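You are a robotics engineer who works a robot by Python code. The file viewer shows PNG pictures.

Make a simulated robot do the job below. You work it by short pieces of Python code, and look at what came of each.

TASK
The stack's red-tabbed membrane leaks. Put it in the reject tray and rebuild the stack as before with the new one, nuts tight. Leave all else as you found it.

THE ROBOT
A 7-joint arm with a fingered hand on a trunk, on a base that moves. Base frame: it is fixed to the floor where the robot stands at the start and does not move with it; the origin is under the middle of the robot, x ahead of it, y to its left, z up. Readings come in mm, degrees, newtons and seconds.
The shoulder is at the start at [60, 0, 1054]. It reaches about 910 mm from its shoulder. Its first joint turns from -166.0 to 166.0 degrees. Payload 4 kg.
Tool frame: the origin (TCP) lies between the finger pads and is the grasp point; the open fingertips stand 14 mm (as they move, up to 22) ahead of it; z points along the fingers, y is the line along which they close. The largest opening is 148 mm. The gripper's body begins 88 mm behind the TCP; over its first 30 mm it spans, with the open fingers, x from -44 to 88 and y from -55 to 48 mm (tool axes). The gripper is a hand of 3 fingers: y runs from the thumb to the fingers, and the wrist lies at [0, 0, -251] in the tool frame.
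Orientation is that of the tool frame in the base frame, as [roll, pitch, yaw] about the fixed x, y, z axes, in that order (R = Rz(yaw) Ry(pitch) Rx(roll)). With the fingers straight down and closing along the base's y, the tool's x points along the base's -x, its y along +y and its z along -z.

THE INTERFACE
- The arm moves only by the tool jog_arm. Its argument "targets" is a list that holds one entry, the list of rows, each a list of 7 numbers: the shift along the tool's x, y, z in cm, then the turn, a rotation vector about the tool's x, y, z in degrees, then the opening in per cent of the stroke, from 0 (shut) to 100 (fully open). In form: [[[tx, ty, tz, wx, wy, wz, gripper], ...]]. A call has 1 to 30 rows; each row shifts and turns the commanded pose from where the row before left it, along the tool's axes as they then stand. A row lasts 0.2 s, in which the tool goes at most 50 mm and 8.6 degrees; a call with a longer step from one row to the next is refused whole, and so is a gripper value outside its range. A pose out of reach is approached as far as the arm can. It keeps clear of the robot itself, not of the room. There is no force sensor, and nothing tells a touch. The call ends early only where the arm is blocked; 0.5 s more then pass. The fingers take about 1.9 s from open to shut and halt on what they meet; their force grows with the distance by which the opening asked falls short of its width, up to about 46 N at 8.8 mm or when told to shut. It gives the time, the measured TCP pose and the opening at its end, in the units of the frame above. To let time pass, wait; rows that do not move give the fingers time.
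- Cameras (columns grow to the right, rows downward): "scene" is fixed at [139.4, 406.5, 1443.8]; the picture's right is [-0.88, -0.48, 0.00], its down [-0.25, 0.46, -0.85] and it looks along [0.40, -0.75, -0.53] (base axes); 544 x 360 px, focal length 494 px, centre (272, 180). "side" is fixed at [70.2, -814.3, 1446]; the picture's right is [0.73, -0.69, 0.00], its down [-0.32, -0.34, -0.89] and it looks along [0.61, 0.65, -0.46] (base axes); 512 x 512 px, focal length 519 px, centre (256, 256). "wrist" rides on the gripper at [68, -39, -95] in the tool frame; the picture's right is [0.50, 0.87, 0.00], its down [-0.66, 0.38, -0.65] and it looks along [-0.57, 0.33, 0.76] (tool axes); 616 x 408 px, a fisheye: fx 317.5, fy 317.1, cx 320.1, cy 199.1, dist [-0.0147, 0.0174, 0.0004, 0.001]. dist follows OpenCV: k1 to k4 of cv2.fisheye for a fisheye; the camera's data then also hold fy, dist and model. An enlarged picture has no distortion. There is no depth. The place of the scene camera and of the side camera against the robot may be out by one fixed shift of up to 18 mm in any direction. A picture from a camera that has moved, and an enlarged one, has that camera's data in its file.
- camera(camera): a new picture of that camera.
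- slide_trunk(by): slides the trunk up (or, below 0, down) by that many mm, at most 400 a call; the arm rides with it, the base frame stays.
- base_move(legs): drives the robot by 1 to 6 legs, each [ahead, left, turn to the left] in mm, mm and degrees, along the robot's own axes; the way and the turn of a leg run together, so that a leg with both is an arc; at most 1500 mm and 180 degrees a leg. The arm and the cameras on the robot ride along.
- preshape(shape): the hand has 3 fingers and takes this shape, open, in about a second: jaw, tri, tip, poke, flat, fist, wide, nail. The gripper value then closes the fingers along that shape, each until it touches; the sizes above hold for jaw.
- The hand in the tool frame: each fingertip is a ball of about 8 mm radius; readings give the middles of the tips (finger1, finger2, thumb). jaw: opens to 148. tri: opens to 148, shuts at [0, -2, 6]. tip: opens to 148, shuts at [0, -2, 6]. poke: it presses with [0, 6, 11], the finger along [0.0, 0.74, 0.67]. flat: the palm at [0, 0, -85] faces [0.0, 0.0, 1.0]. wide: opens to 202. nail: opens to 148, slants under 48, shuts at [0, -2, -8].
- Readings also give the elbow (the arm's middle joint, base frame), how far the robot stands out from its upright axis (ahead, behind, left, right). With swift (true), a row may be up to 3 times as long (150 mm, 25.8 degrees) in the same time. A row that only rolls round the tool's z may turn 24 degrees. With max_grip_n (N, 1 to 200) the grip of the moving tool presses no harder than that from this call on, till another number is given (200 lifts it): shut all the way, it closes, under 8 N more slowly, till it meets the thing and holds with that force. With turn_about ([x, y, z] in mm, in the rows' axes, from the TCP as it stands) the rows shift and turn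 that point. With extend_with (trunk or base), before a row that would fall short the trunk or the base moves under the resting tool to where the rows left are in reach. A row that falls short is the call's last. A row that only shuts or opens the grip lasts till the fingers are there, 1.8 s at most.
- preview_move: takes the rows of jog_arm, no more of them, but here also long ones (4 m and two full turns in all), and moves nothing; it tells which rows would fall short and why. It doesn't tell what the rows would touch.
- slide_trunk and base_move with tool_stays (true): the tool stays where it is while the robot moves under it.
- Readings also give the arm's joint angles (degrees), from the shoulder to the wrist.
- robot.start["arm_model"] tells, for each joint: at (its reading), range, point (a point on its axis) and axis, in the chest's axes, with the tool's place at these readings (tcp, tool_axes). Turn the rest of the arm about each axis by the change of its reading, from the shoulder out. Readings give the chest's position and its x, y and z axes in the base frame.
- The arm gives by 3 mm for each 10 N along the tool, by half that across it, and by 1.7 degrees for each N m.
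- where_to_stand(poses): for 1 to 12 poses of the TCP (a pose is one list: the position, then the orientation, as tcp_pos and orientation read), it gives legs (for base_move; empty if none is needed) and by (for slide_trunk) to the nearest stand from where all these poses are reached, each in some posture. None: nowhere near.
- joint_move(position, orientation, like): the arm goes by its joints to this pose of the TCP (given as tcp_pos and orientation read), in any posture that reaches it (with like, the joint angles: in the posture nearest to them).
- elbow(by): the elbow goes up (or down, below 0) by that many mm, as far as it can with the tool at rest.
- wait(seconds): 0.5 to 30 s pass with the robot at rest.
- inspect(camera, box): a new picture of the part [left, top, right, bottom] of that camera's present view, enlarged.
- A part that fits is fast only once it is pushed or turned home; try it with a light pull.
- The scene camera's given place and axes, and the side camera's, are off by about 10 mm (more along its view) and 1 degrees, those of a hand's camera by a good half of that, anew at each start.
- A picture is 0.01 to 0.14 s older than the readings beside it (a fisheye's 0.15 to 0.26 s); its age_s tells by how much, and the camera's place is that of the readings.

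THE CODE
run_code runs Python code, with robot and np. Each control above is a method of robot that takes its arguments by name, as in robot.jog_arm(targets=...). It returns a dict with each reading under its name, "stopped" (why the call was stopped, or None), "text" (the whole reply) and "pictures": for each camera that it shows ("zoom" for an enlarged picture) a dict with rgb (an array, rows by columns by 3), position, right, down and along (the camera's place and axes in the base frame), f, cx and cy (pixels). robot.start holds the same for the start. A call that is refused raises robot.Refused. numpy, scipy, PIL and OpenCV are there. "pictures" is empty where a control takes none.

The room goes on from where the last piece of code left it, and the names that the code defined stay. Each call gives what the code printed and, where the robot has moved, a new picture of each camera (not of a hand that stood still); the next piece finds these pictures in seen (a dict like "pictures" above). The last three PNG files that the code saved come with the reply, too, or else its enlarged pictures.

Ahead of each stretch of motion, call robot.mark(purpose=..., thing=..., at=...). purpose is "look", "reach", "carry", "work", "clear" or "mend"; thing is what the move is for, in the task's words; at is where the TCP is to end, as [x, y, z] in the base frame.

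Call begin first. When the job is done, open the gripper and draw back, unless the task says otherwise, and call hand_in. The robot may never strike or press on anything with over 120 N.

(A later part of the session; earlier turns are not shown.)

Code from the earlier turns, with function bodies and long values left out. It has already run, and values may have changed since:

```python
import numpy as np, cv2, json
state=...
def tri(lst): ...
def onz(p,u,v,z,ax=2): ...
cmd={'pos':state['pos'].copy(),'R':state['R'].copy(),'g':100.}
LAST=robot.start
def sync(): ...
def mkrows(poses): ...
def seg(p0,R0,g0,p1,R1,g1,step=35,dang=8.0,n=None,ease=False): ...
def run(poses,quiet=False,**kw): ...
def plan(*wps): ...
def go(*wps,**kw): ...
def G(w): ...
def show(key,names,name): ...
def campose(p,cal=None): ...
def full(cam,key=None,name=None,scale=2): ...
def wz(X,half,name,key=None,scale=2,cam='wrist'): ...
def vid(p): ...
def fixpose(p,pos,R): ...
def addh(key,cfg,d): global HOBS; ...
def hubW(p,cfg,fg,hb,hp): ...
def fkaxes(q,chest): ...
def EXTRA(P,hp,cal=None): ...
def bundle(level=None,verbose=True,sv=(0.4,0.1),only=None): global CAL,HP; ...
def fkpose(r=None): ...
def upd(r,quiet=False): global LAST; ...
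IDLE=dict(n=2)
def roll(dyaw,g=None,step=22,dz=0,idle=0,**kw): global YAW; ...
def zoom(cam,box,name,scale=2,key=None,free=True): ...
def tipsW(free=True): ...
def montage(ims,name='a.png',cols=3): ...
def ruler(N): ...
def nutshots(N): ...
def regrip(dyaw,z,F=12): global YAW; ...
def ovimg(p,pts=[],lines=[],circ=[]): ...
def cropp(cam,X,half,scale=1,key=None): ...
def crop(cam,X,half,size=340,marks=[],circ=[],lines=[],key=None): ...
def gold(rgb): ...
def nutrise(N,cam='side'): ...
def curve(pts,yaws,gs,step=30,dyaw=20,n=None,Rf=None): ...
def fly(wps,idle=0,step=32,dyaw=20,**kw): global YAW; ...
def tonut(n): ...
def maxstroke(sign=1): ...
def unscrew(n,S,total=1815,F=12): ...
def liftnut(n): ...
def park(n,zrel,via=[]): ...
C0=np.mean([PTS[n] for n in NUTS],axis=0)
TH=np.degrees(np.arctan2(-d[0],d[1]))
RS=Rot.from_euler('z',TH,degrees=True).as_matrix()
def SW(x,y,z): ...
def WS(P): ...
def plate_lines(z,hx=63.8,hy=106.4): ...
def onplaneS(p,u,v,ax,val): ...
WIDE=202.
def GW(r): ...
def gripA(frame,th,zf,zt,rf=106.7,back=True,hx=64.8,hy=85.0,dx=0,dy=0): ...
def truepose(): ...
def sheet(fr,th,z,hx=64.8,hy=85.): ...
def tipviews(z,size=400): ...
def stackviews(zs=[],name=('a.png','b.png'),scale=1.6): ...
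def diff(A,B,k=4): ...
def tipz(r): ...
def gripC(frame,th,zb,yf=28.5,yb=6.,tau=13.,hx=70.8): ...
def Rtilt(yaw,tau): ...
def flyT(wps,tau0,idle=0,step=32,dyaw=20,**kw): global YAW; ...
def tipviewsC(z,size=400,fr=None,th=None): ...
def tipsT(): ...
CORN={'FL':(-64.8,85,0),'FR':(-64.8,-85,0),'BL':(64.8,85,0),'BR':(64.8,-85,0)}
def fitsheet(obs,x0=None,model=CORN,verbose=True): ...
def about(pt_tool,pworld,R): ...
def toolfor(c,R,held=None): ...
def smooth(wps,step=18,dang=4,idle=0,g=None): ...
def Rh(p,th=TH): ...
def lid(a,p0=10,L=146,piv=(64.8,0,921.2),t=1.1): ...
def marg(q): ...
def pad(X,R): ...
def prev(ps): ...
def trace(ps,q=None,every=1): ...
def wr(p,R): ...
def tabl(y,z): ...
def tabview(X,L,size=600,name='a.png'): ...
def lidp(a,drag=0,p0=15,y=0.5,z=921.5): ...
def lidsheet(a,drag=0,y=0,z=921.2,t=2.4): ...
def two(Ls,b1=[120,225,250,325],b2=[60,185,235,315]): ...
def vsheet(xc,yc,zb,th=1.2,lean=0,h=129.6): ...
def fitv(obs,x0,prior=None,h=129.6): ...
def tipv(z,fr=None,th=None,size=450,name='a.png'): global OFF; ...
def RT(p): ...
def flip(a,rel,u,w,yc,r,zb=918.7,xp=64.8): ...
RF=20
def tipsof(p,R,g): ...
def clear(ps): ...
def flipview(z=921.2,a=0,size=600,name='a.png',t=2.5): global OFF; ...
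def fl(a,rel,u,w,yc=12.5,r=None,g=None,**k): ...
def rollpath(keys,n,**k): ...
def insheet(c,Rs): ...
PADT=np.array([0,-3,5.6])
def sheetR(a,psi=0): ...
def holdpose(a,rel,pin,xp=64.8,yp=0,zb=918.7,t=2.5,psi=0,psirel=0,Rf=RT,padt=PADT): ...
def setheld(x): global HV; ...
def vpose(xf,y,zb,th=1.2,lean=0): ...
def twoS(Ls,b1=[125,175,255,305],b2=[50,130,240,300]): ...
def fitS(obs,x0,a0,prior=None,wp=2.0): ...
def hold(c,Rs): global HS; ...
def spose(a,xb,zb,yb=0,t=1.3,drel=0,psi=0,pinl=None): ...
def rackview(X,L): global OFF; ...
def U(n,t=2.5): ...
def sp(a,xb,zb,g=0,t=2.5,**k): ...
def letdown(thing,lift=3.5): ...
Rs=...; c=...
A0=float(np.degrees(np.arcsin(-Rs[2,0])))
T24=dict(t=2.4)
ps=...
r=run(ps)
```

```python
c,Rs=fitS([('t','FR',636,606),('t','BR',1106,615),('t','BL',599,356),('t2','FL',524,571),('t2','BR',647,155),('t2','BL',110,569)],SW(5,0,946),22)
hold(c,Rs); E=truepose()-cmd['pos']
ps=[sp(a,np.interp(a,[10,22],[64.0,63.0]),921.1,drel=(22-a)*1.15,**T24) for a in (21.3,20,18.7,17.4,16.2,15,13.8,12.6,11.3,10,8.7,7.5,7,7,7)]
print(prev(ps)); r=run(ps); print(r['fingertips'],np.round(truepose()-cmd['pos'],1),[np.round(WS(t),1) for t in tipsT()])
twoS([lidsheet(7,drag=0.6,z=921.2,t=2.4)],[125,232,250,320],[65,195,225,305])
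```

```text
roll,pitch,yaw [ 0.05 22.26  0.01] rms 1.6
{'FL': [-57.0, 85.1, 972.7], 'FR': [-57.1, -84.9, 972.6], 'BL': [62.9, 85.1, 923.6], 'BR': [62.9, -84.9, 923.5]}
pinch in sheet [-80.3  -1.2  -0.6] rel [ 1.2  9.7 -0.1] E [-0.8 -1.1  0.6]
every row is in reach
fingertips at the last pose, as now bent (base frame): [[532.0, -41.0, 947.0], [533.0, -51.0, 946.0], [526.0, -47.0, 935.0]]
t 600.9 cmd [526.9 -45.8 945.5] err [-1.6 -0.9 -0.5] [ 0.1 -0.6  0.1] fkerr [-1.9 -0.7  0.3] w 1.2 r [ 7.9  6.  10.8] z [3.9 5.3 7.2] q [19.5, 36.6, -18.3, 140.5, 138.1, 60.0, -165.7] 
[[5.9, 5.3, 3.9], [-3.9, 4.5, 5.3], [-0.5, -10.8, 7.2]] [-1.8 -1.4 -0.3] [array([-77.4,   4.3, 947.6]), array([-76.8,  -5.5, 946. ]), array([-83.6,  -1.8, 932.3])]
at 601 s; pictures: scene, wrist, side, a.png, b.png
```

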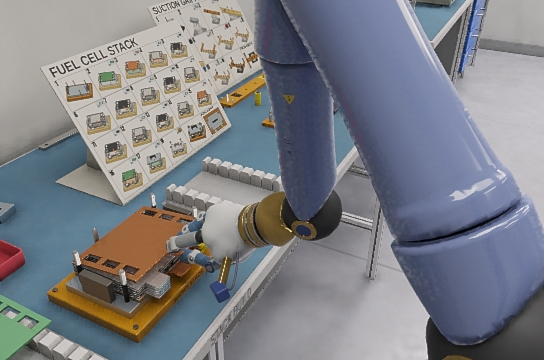

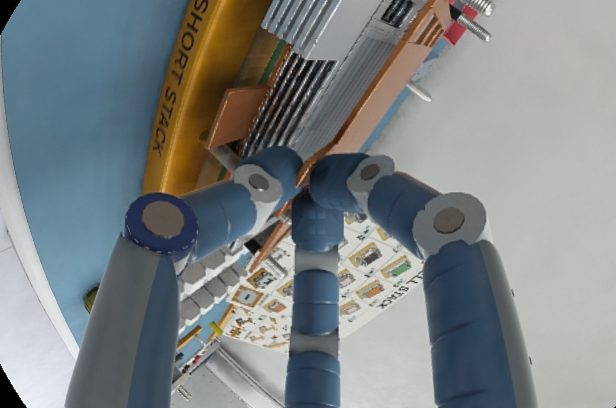

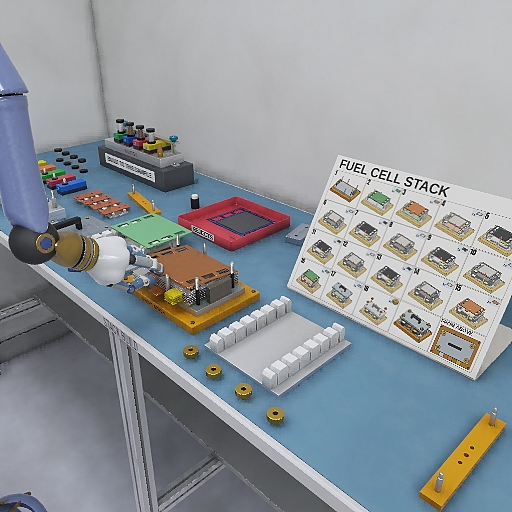

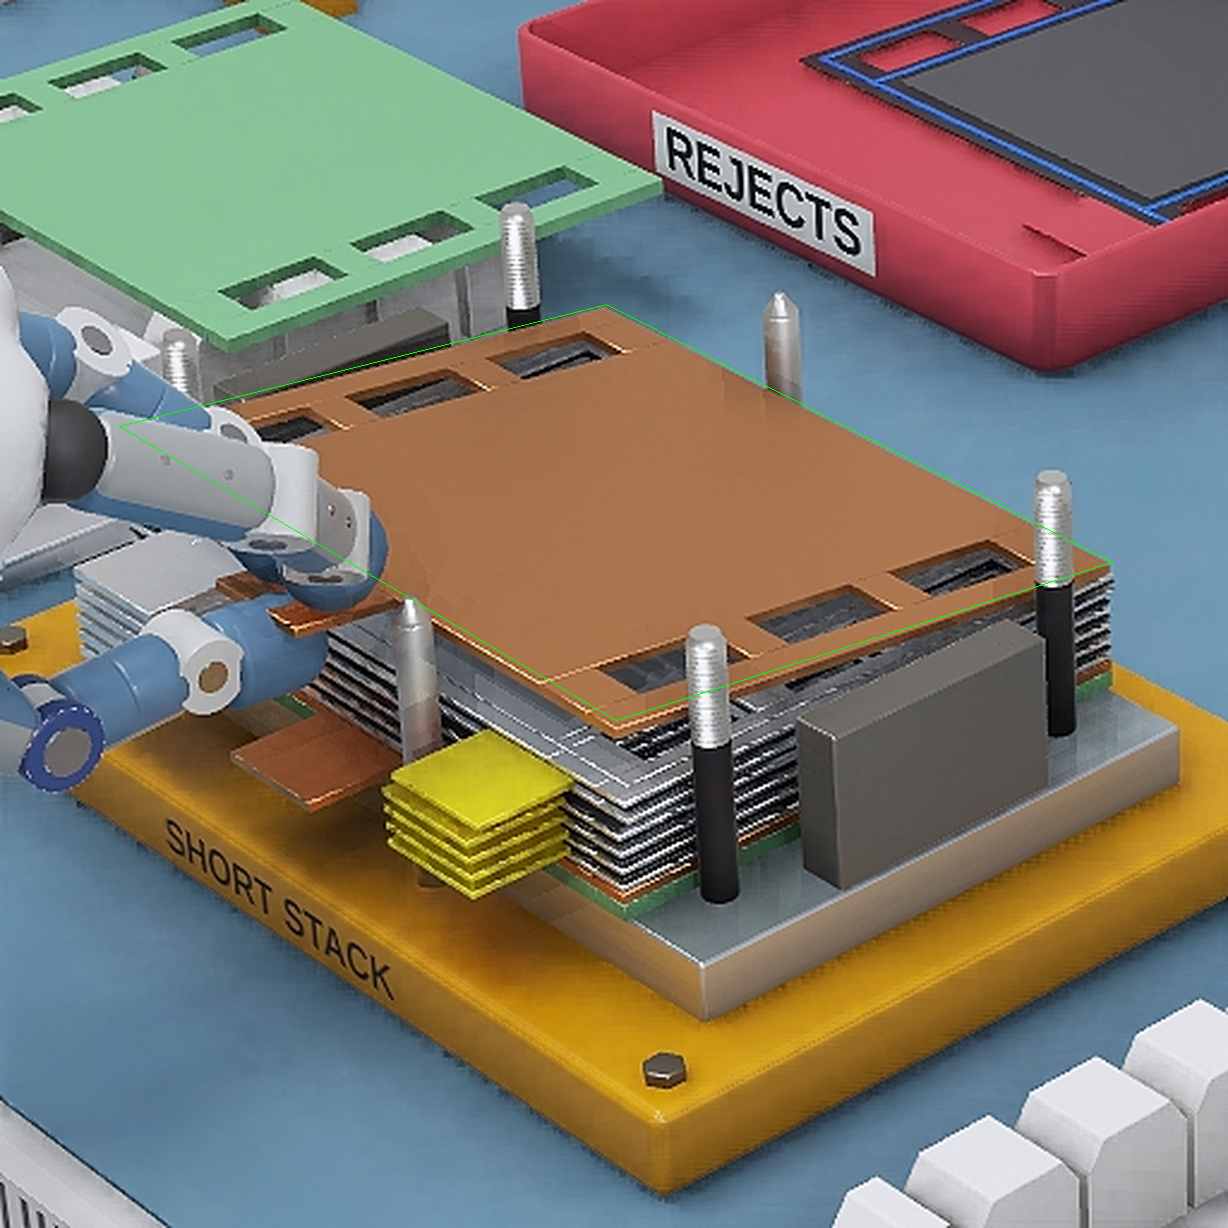

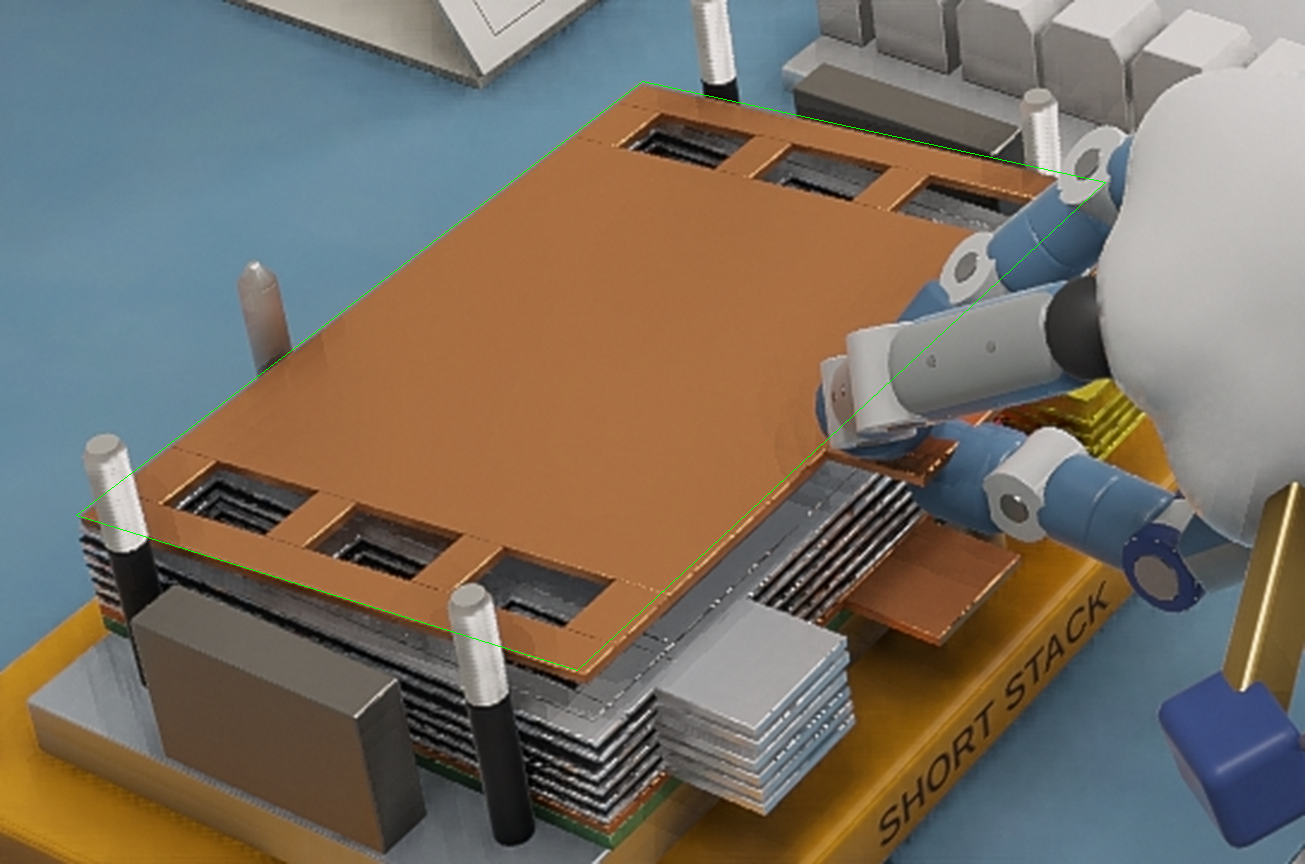

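```python
print([np.round(WS(t),1) for t in tipsT()], LAST['fingertips'], LAST['joint angles'])
print(HS, CORN)
for a in (6.7,3,1,0):
    p_,R_,g=sp(a,65,921.1,drel=(22-a)*1.15,t=2.4)
    print(a,np.round(p_,1), np.round(WS(p_+E+R_@np.array(LAST['fingertips'][2])),1), np.degrees(np.arcsin(-R_[2,2])).round(1))
twoS([lidsheet(6.7,1.5,z=921.2)],[135,230,250,320],[60,190,230,310])
```

```text
[array([-77.4,   4.3, 947.6]), array([-76.8,  -5.5, 946. ]), array([-83.6,  -1.8, 932.3])] [[5.9, 5.3, 3.9], [-3.9, 4.5, 5.3], [-0.5, -10.8, 7.2]] [19.5, 36.6, -18.3, 140.5, 138.1, 60.0, -165.7]
(array([ 1.51, 11.2 , 84.58]), array([[ 0.  ,  1.  ,  0.02],
       [ 0.17, -0.02,  0.99],
       [ 0.99, -0.  , -0.17]])) {'FL': (-64.8, 85, 0), 'FR': (-64.8, -85, 0), 'BL': (64.8, 85, 0), 'BR': (64.8, -85, 0)}
6.7 [527.8 -45.8 944.8] [-81.9  -1.5 932.4] 34.0
3 [526.9 -45.8 935.5] [-82.9  -1.5 923.1] 34.6
1 [526.7 -45.8 930.5] [-83.2  -1.5 918.1] 34.9
0 [526.7 -45.8 927.9] [-83.2  -1.5 915.5] 35.0
at 601 s; pictures: a.png, b.png
```

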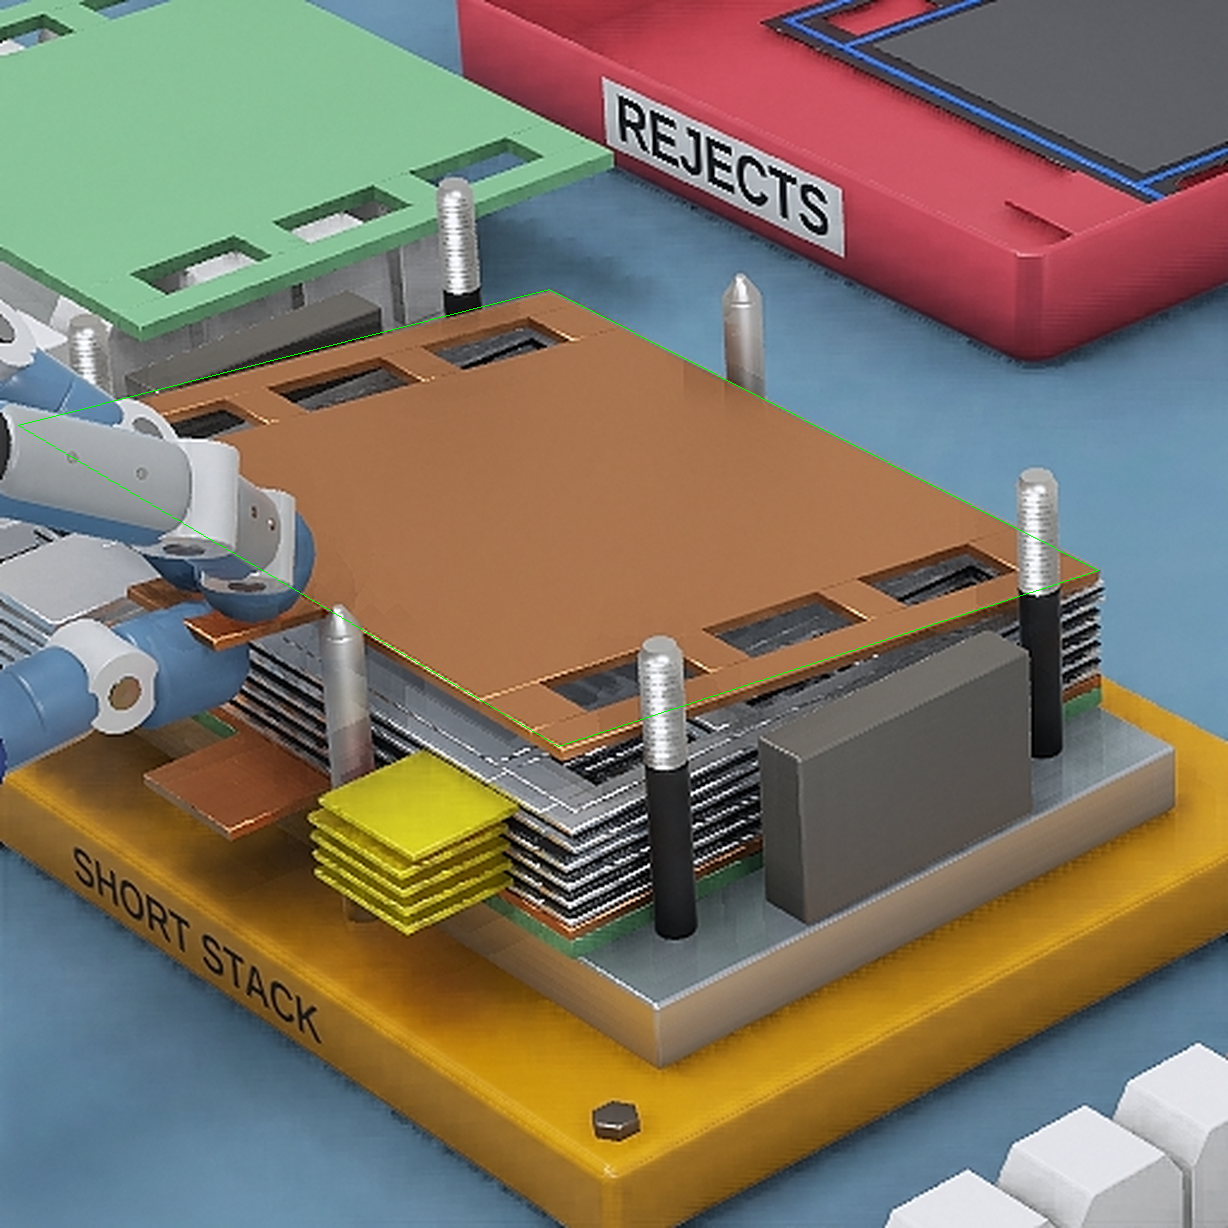

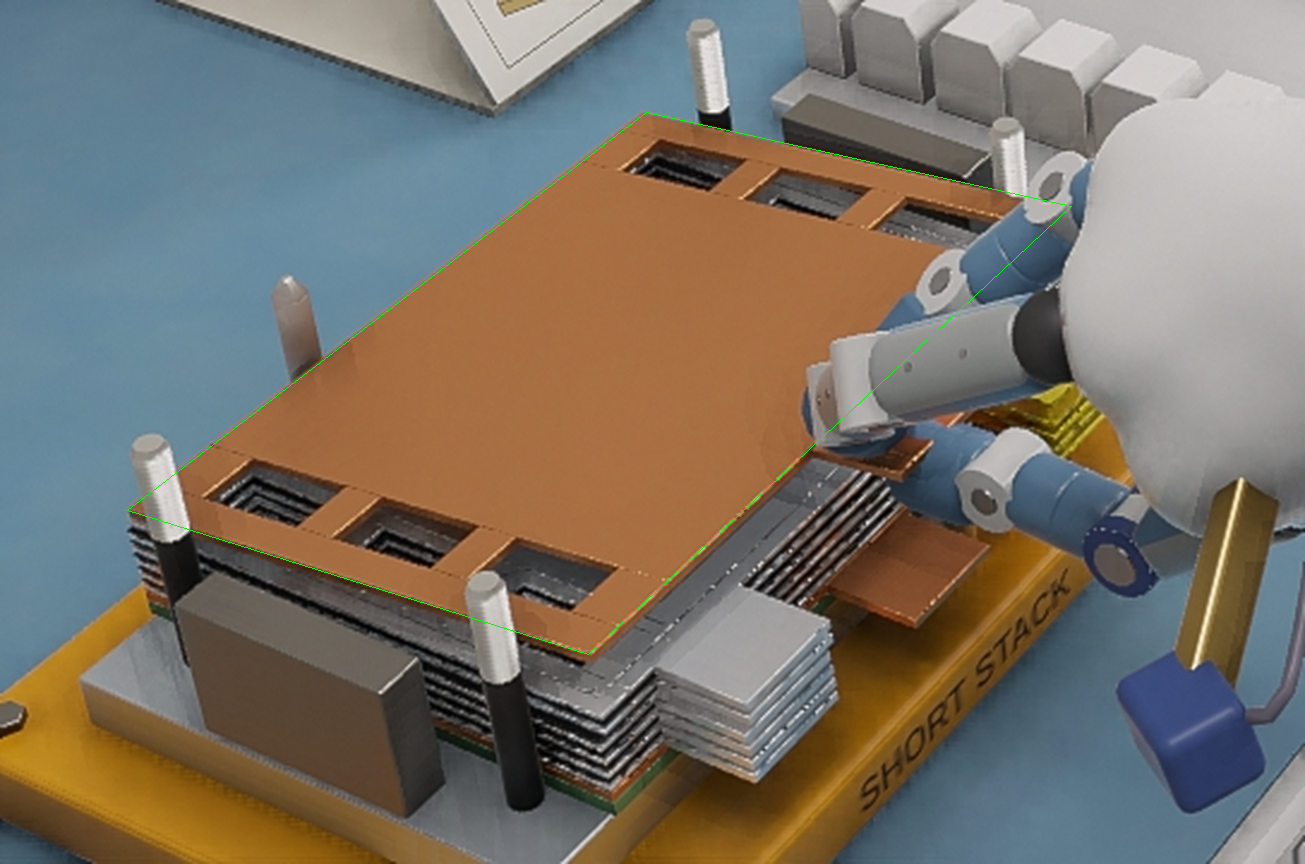

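```python
ps=[sp(a,xb,921.1,drel=(22-a)*1.15,t=2.4) for a,xb in [(6.2,64.7),(5.2,65.2),(4.2,65.5),(3.2,65.5),(2.3,65.5),(1.6,65.5),(1.2,65.5),(1.2,65.5),(1.2,65.5)]]
robot.mark(purpose='carry',thing='copper plate',at=list(ps[-1][0]))
r=run(ps)
print([np.round(WS(t),1) for t in tipsT()], LAST['fingertips'])
twoS([lidsheet(1.2,0,z=921.2)],[135,230,250,320],[60,190,230,310])
```

```text
t 602.8 cmd [527.2 -45.8 931. ] err [-0.9 -0.5  0.6] [ 0.1 -0.7 -0. ] fkerr [-1.8 -0.5  0.5] w 1.6 r [ 8.6  6.  12.5] z [4.2 5.3 7.8] q [15.8, 40.1, -21.7, 139.6, 139.1, 62.4, -164.2] 
[array([-76.5,   5.9, 933.8]), array([-76.1,  -4.9, 932.5]), array([-83.5,  -1.8, 917.1])] [[6.9, 5.1, 4.2], [-3.9, 4.5, 5.3], [-1.2, -12.4, 7.8]]
at 603 s; pictures: scene, wrist, side, a.png, b.png
```

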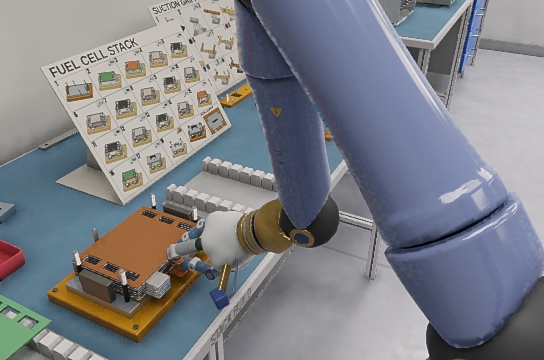

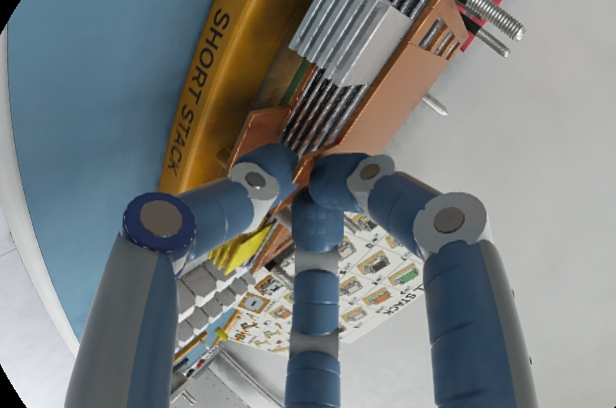

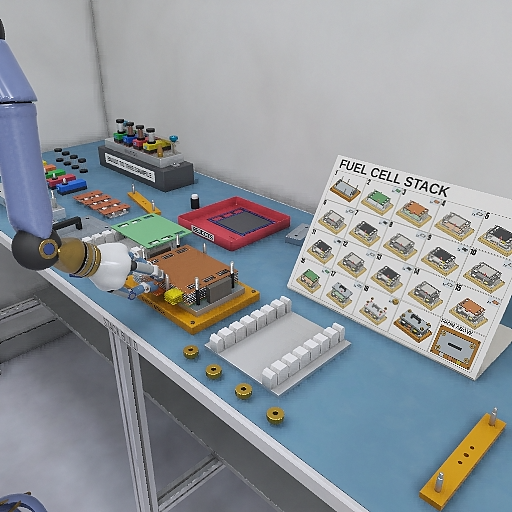

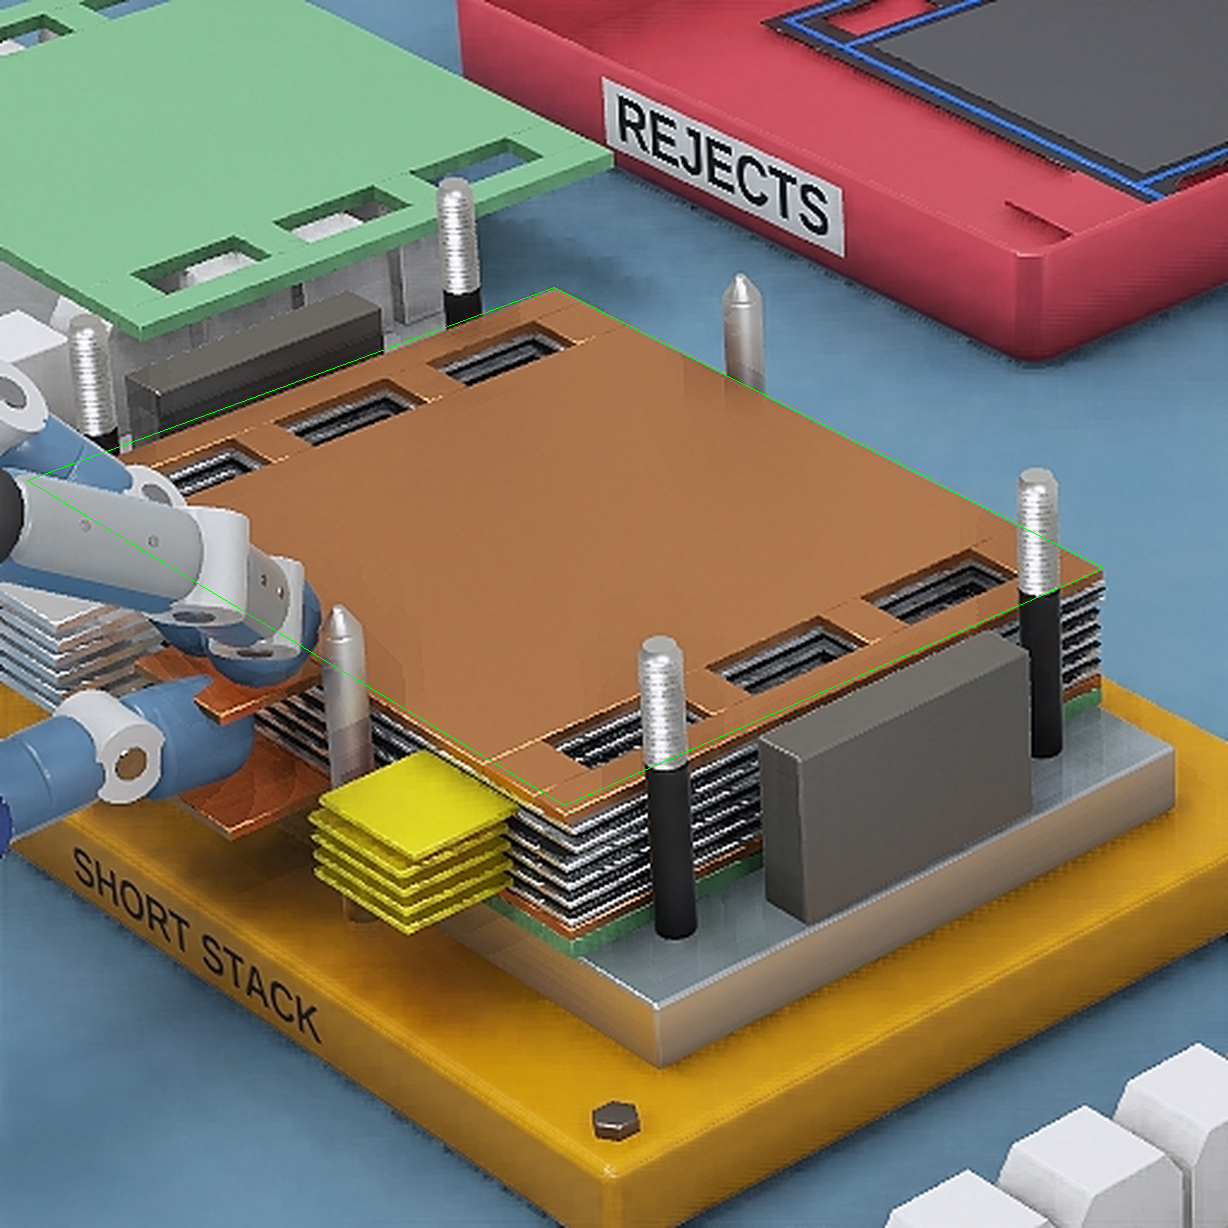

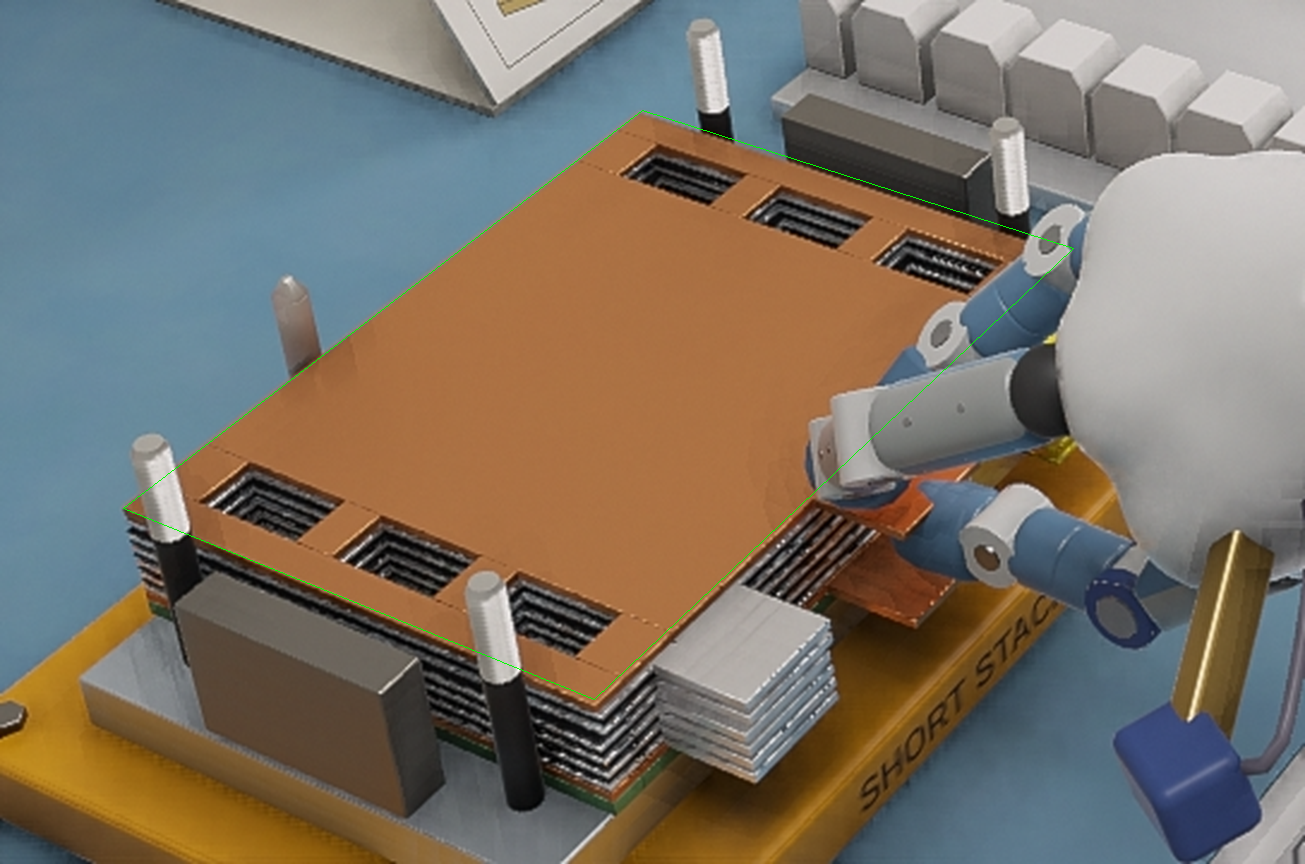

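```python
p0=cmd['pos'].copy(); ex=RS[:,0]; robot.mark(purpose='clear',thing='copper plate',at=list(p0-36*ex+[0,0,2]))
R_=cmd['R']
ps=[(p0+[0,0,0.6],R_,GW(16)),(p0+[0,0,1],R_,GW(16)),(p0+[0,0,1],R_,GW(16))]
ps+=[(p0+ex*dx+[0,0,1+dz],R_,GW(16)) for dx,dz in [(-2,0),(-5,0),(-9,0),(-14,0),(-20,0),(-27,0.3),(-33,0.8),(-36,1),(-36,1),(-36,1)]]
r=run(ps); print(r['fingertips'],[np.round(WS(t),1) for t in tipsT()])
twoS([sheet(C0,TH,923.6)],[135,230,250,320],[60,190,230,310])
```

```text
t 606.2 cmd [491.2 -46.4 933. ] err [-1.4  0.9 -0.2] [ 0.  -0.3  0.1] fkerr [-1.9 -0.  -0.5] w 15.3 r [15.4 15.  16.1] z [6.6 5.7 6.2] q [17.7, 39.2, -24.1, 144.7, 136.0, 66.1, -166.7] 
[[13.3, 7.8, 6.6], [-13.3, 6.9, 5.7], [-0.1, -16.1, 6.2]] [array([-109. ,   13. ,  935.3]), array([-110.6,  -13.6,  934.6]), array([-123.1,    0. ,  915.6])]
at 606 s; pictures: scene, wrist, side, a.png, b.png
```

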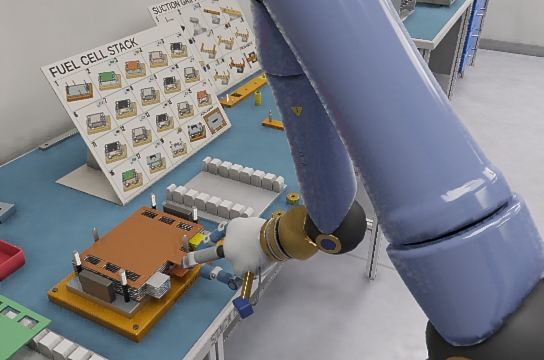

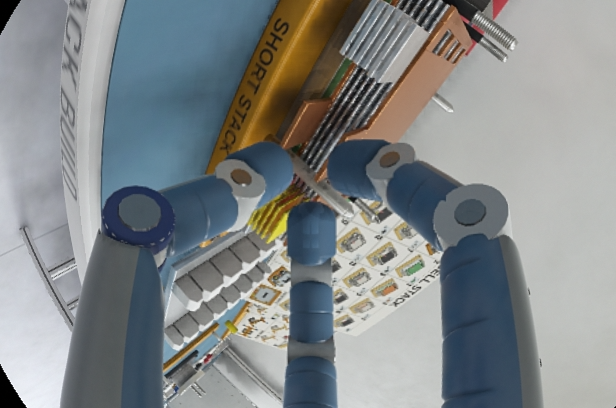

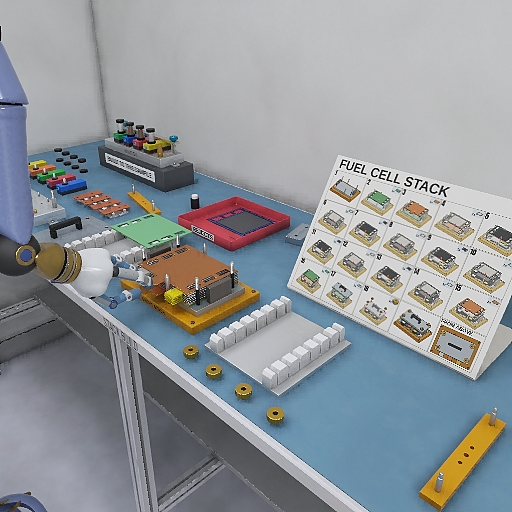

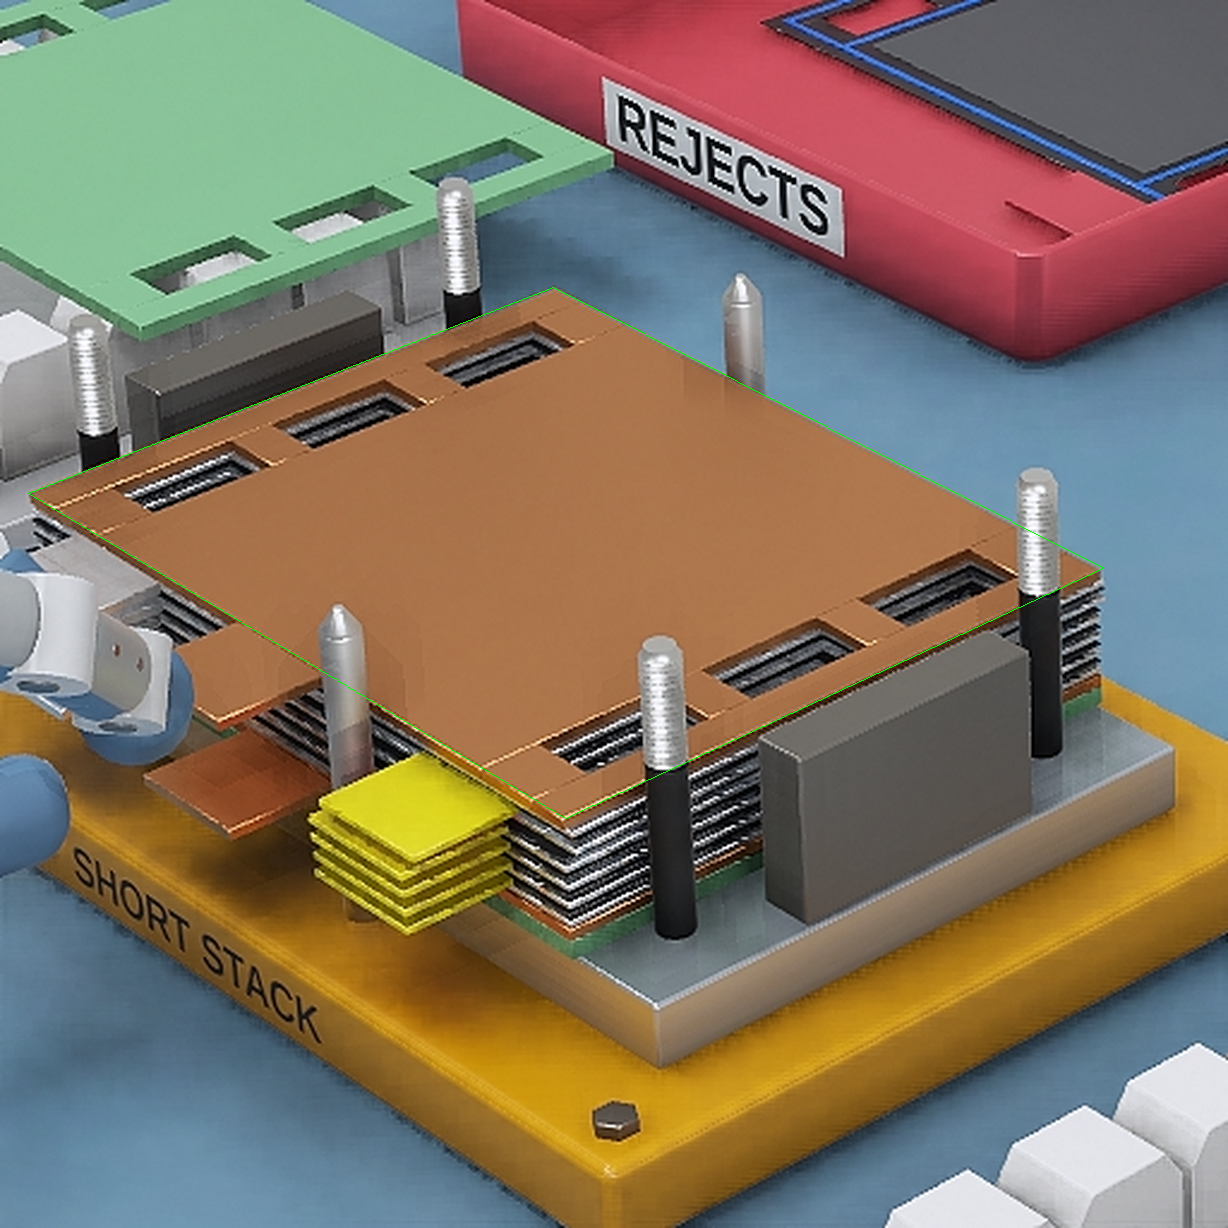

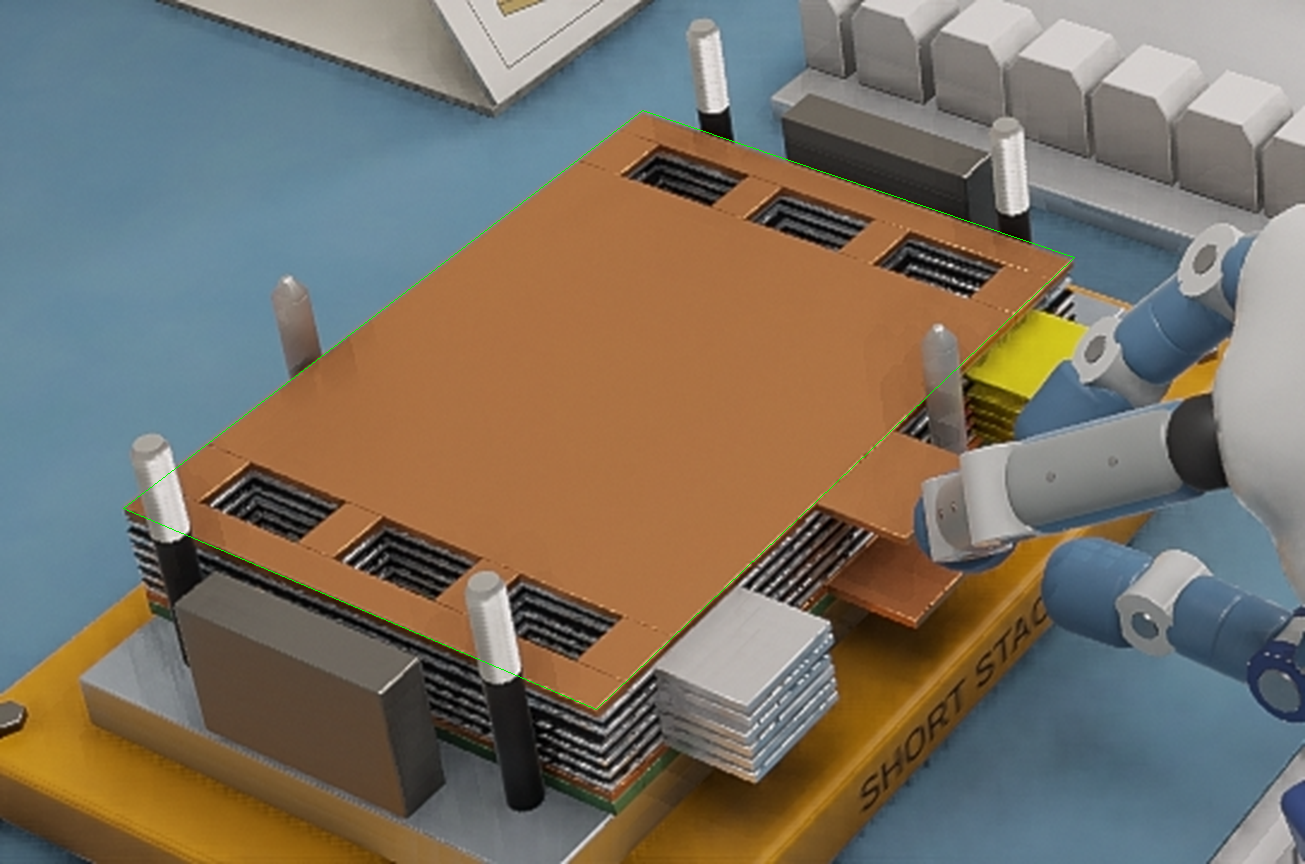

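```python
print(PADT,WIDE,RF)
twoS([sheet((688.5,215),2,899.3)],[85,200,205,275],[0,280,110,360])
```

```text
[ 0.  -3.   5.6] 202.0 20
at 606 s; pictures: a.png, b.png
```

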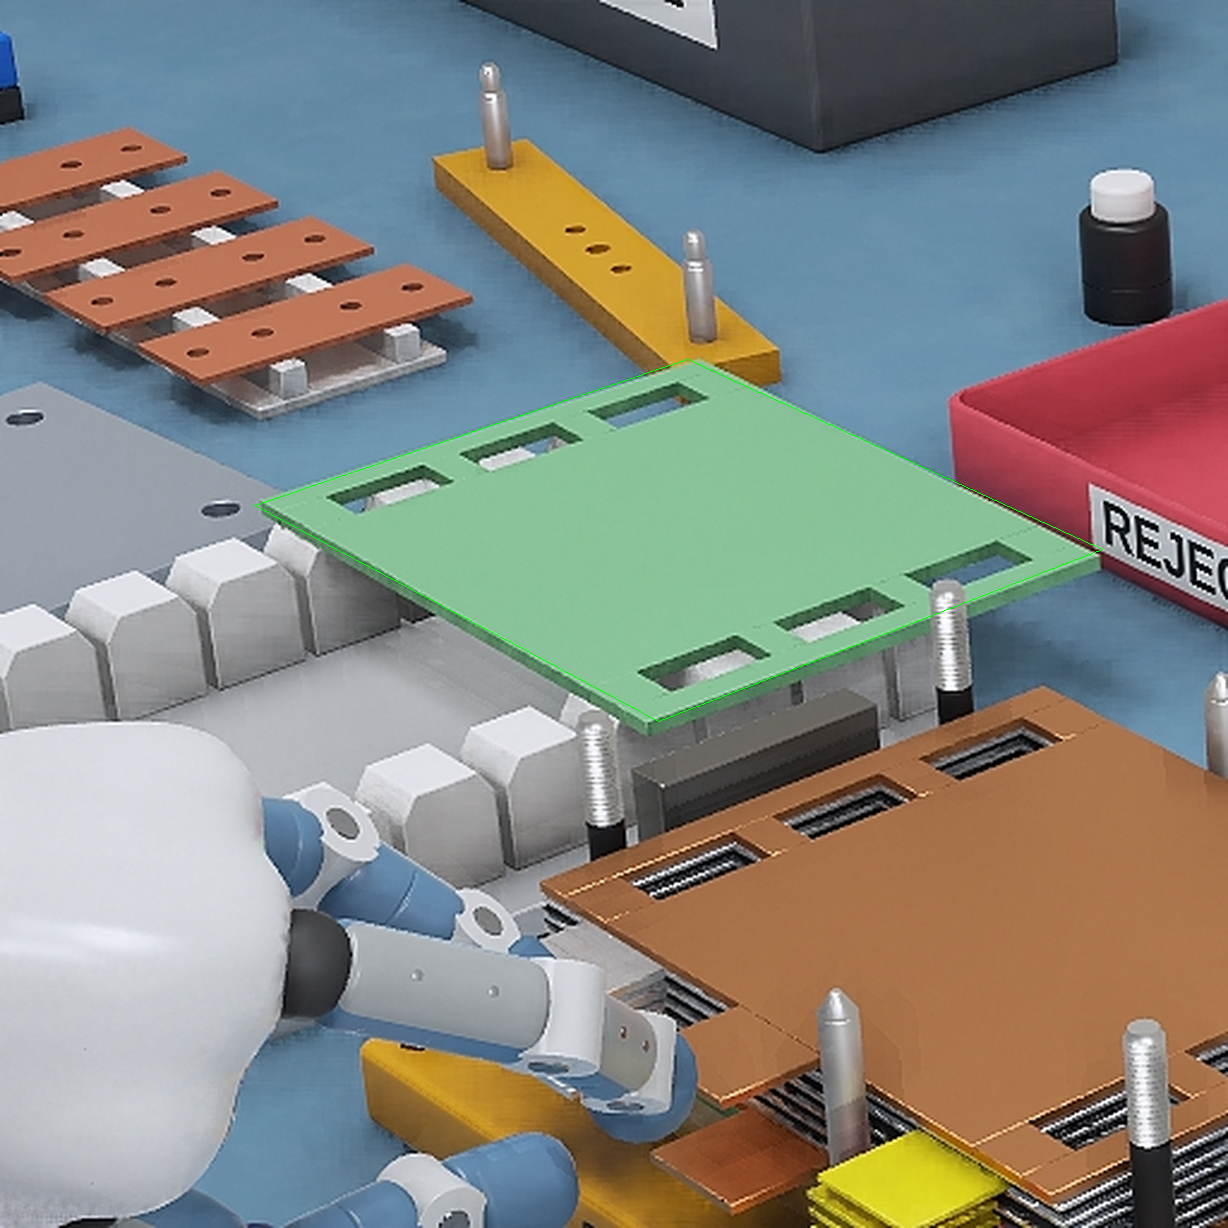

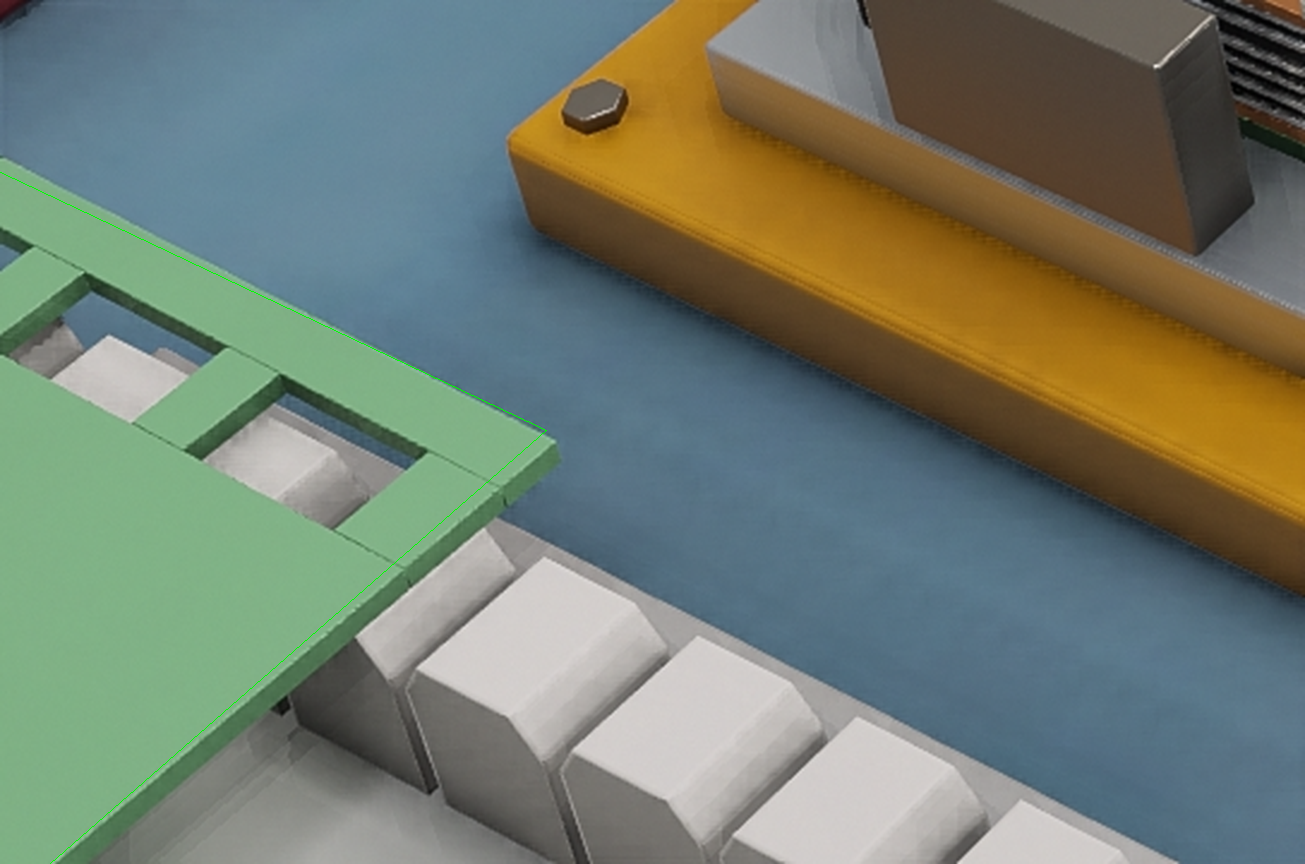

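```python
obs=[('t','FL',262,504),('t','BL',694,362),('t','BR',1100,553),('t','FR',645,722),('t2','FR',555,441)]
c,Rs=fitS(obs,np.array([688.5,215,899.3]),0)
print(c)
for k,n,u,v in obs: print(n,np.round(onz(k,u,v,899.3),1))
print(tri([('t',645,722),('t2',555,441)]))
print(IDLE, LAST['chest position'])
```

```text
roll,pitch,yaw [-0.37 -0.13 -0.34] rms 1.9
{'FL': [19.1, 342.7, 898.6], 'FR': [18.1, 172.7, 899.7], 'BL': [148.7, 342.0, 898.9], 'BR': [147.7, 172.0, 900.0]}
[687.93 214.34 899.3 ]
FL [622.5 296.9 899.3]
BL [750.5 299.6 899.3]
BR [754.7 131.2 899.3]
FR [624.1 129.6 899.3]
FR [624.4 128.4 899.3]
[623.74 128.77 899.82]
{'n': 2} [27.9, 120.5, 1148.7]
at 606 s; pictures: none, as the robot has not moved
```

```python
for uv in [(107,336),(185,377),(545,558),(628,602),(511,714),(418,668)]: print('tooth',np.round(onz('t2',*uv,895.7),1))
p=zoom('scene',[60,190,230,310],None,key='t3',scale=2.4)
for uv in [(822,497),(897,433)]: print('cu tab',np.round(WS(onz('t3',*uv,923.6)),1))
for uv in [(655,668),(742,588),(831,620),(747,706)]: print('grey tab',np.round(WS(onz('t3',*uv,921.2)),1))
tp=truepose()
for n,uv,dy in [('j1',(1146,625),9),('j2',(1285,685),11)]:
    X=onz('t3',*uv,tp[1]+dy,ax=1); print(n,np.round(X,1),np.round(state['R'].T@(X-tp),1))
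p=zoom('side',[70,235,170,325],None,key='t',scale=2.4); ovimg(p,circ=[(x,8) for x in tipsT()]).save('a.png')
p=zoom('scene',[180,225,290,325],None,key='t2',scale=2.4); ovimg(p,circ=[(x,8) for x in tipsT()]).save('b.png')
```

```text
tooth [694.4 142.3 895.7]
tooth [679.1 142.2 895.7]
tooth [613.2 140.7 895.7]
tooth [598.4 140.7 895.7]
tooth [597.2 159.9 895.7]
tooth [613.  160.5 895.7]
cu tab [-64.9  11.9 923.6]
cu tab [-66.3 -13.1 923.6]
grey tab [-65.4  68.3 921.2]
grey tab [-65.9  40.9 921.2]
grey tab [-88.4  40.  921.2]
grey tab [-88.8  68.2 921.2]
j1 [462.6 -37.5 919.6] [  8.9 -26.  -14.9]
j2 [427.2 -35.5 920.7] [ 11.1 -45.2 -44.7]
at 606 s; pictures: a.png, b.png
```

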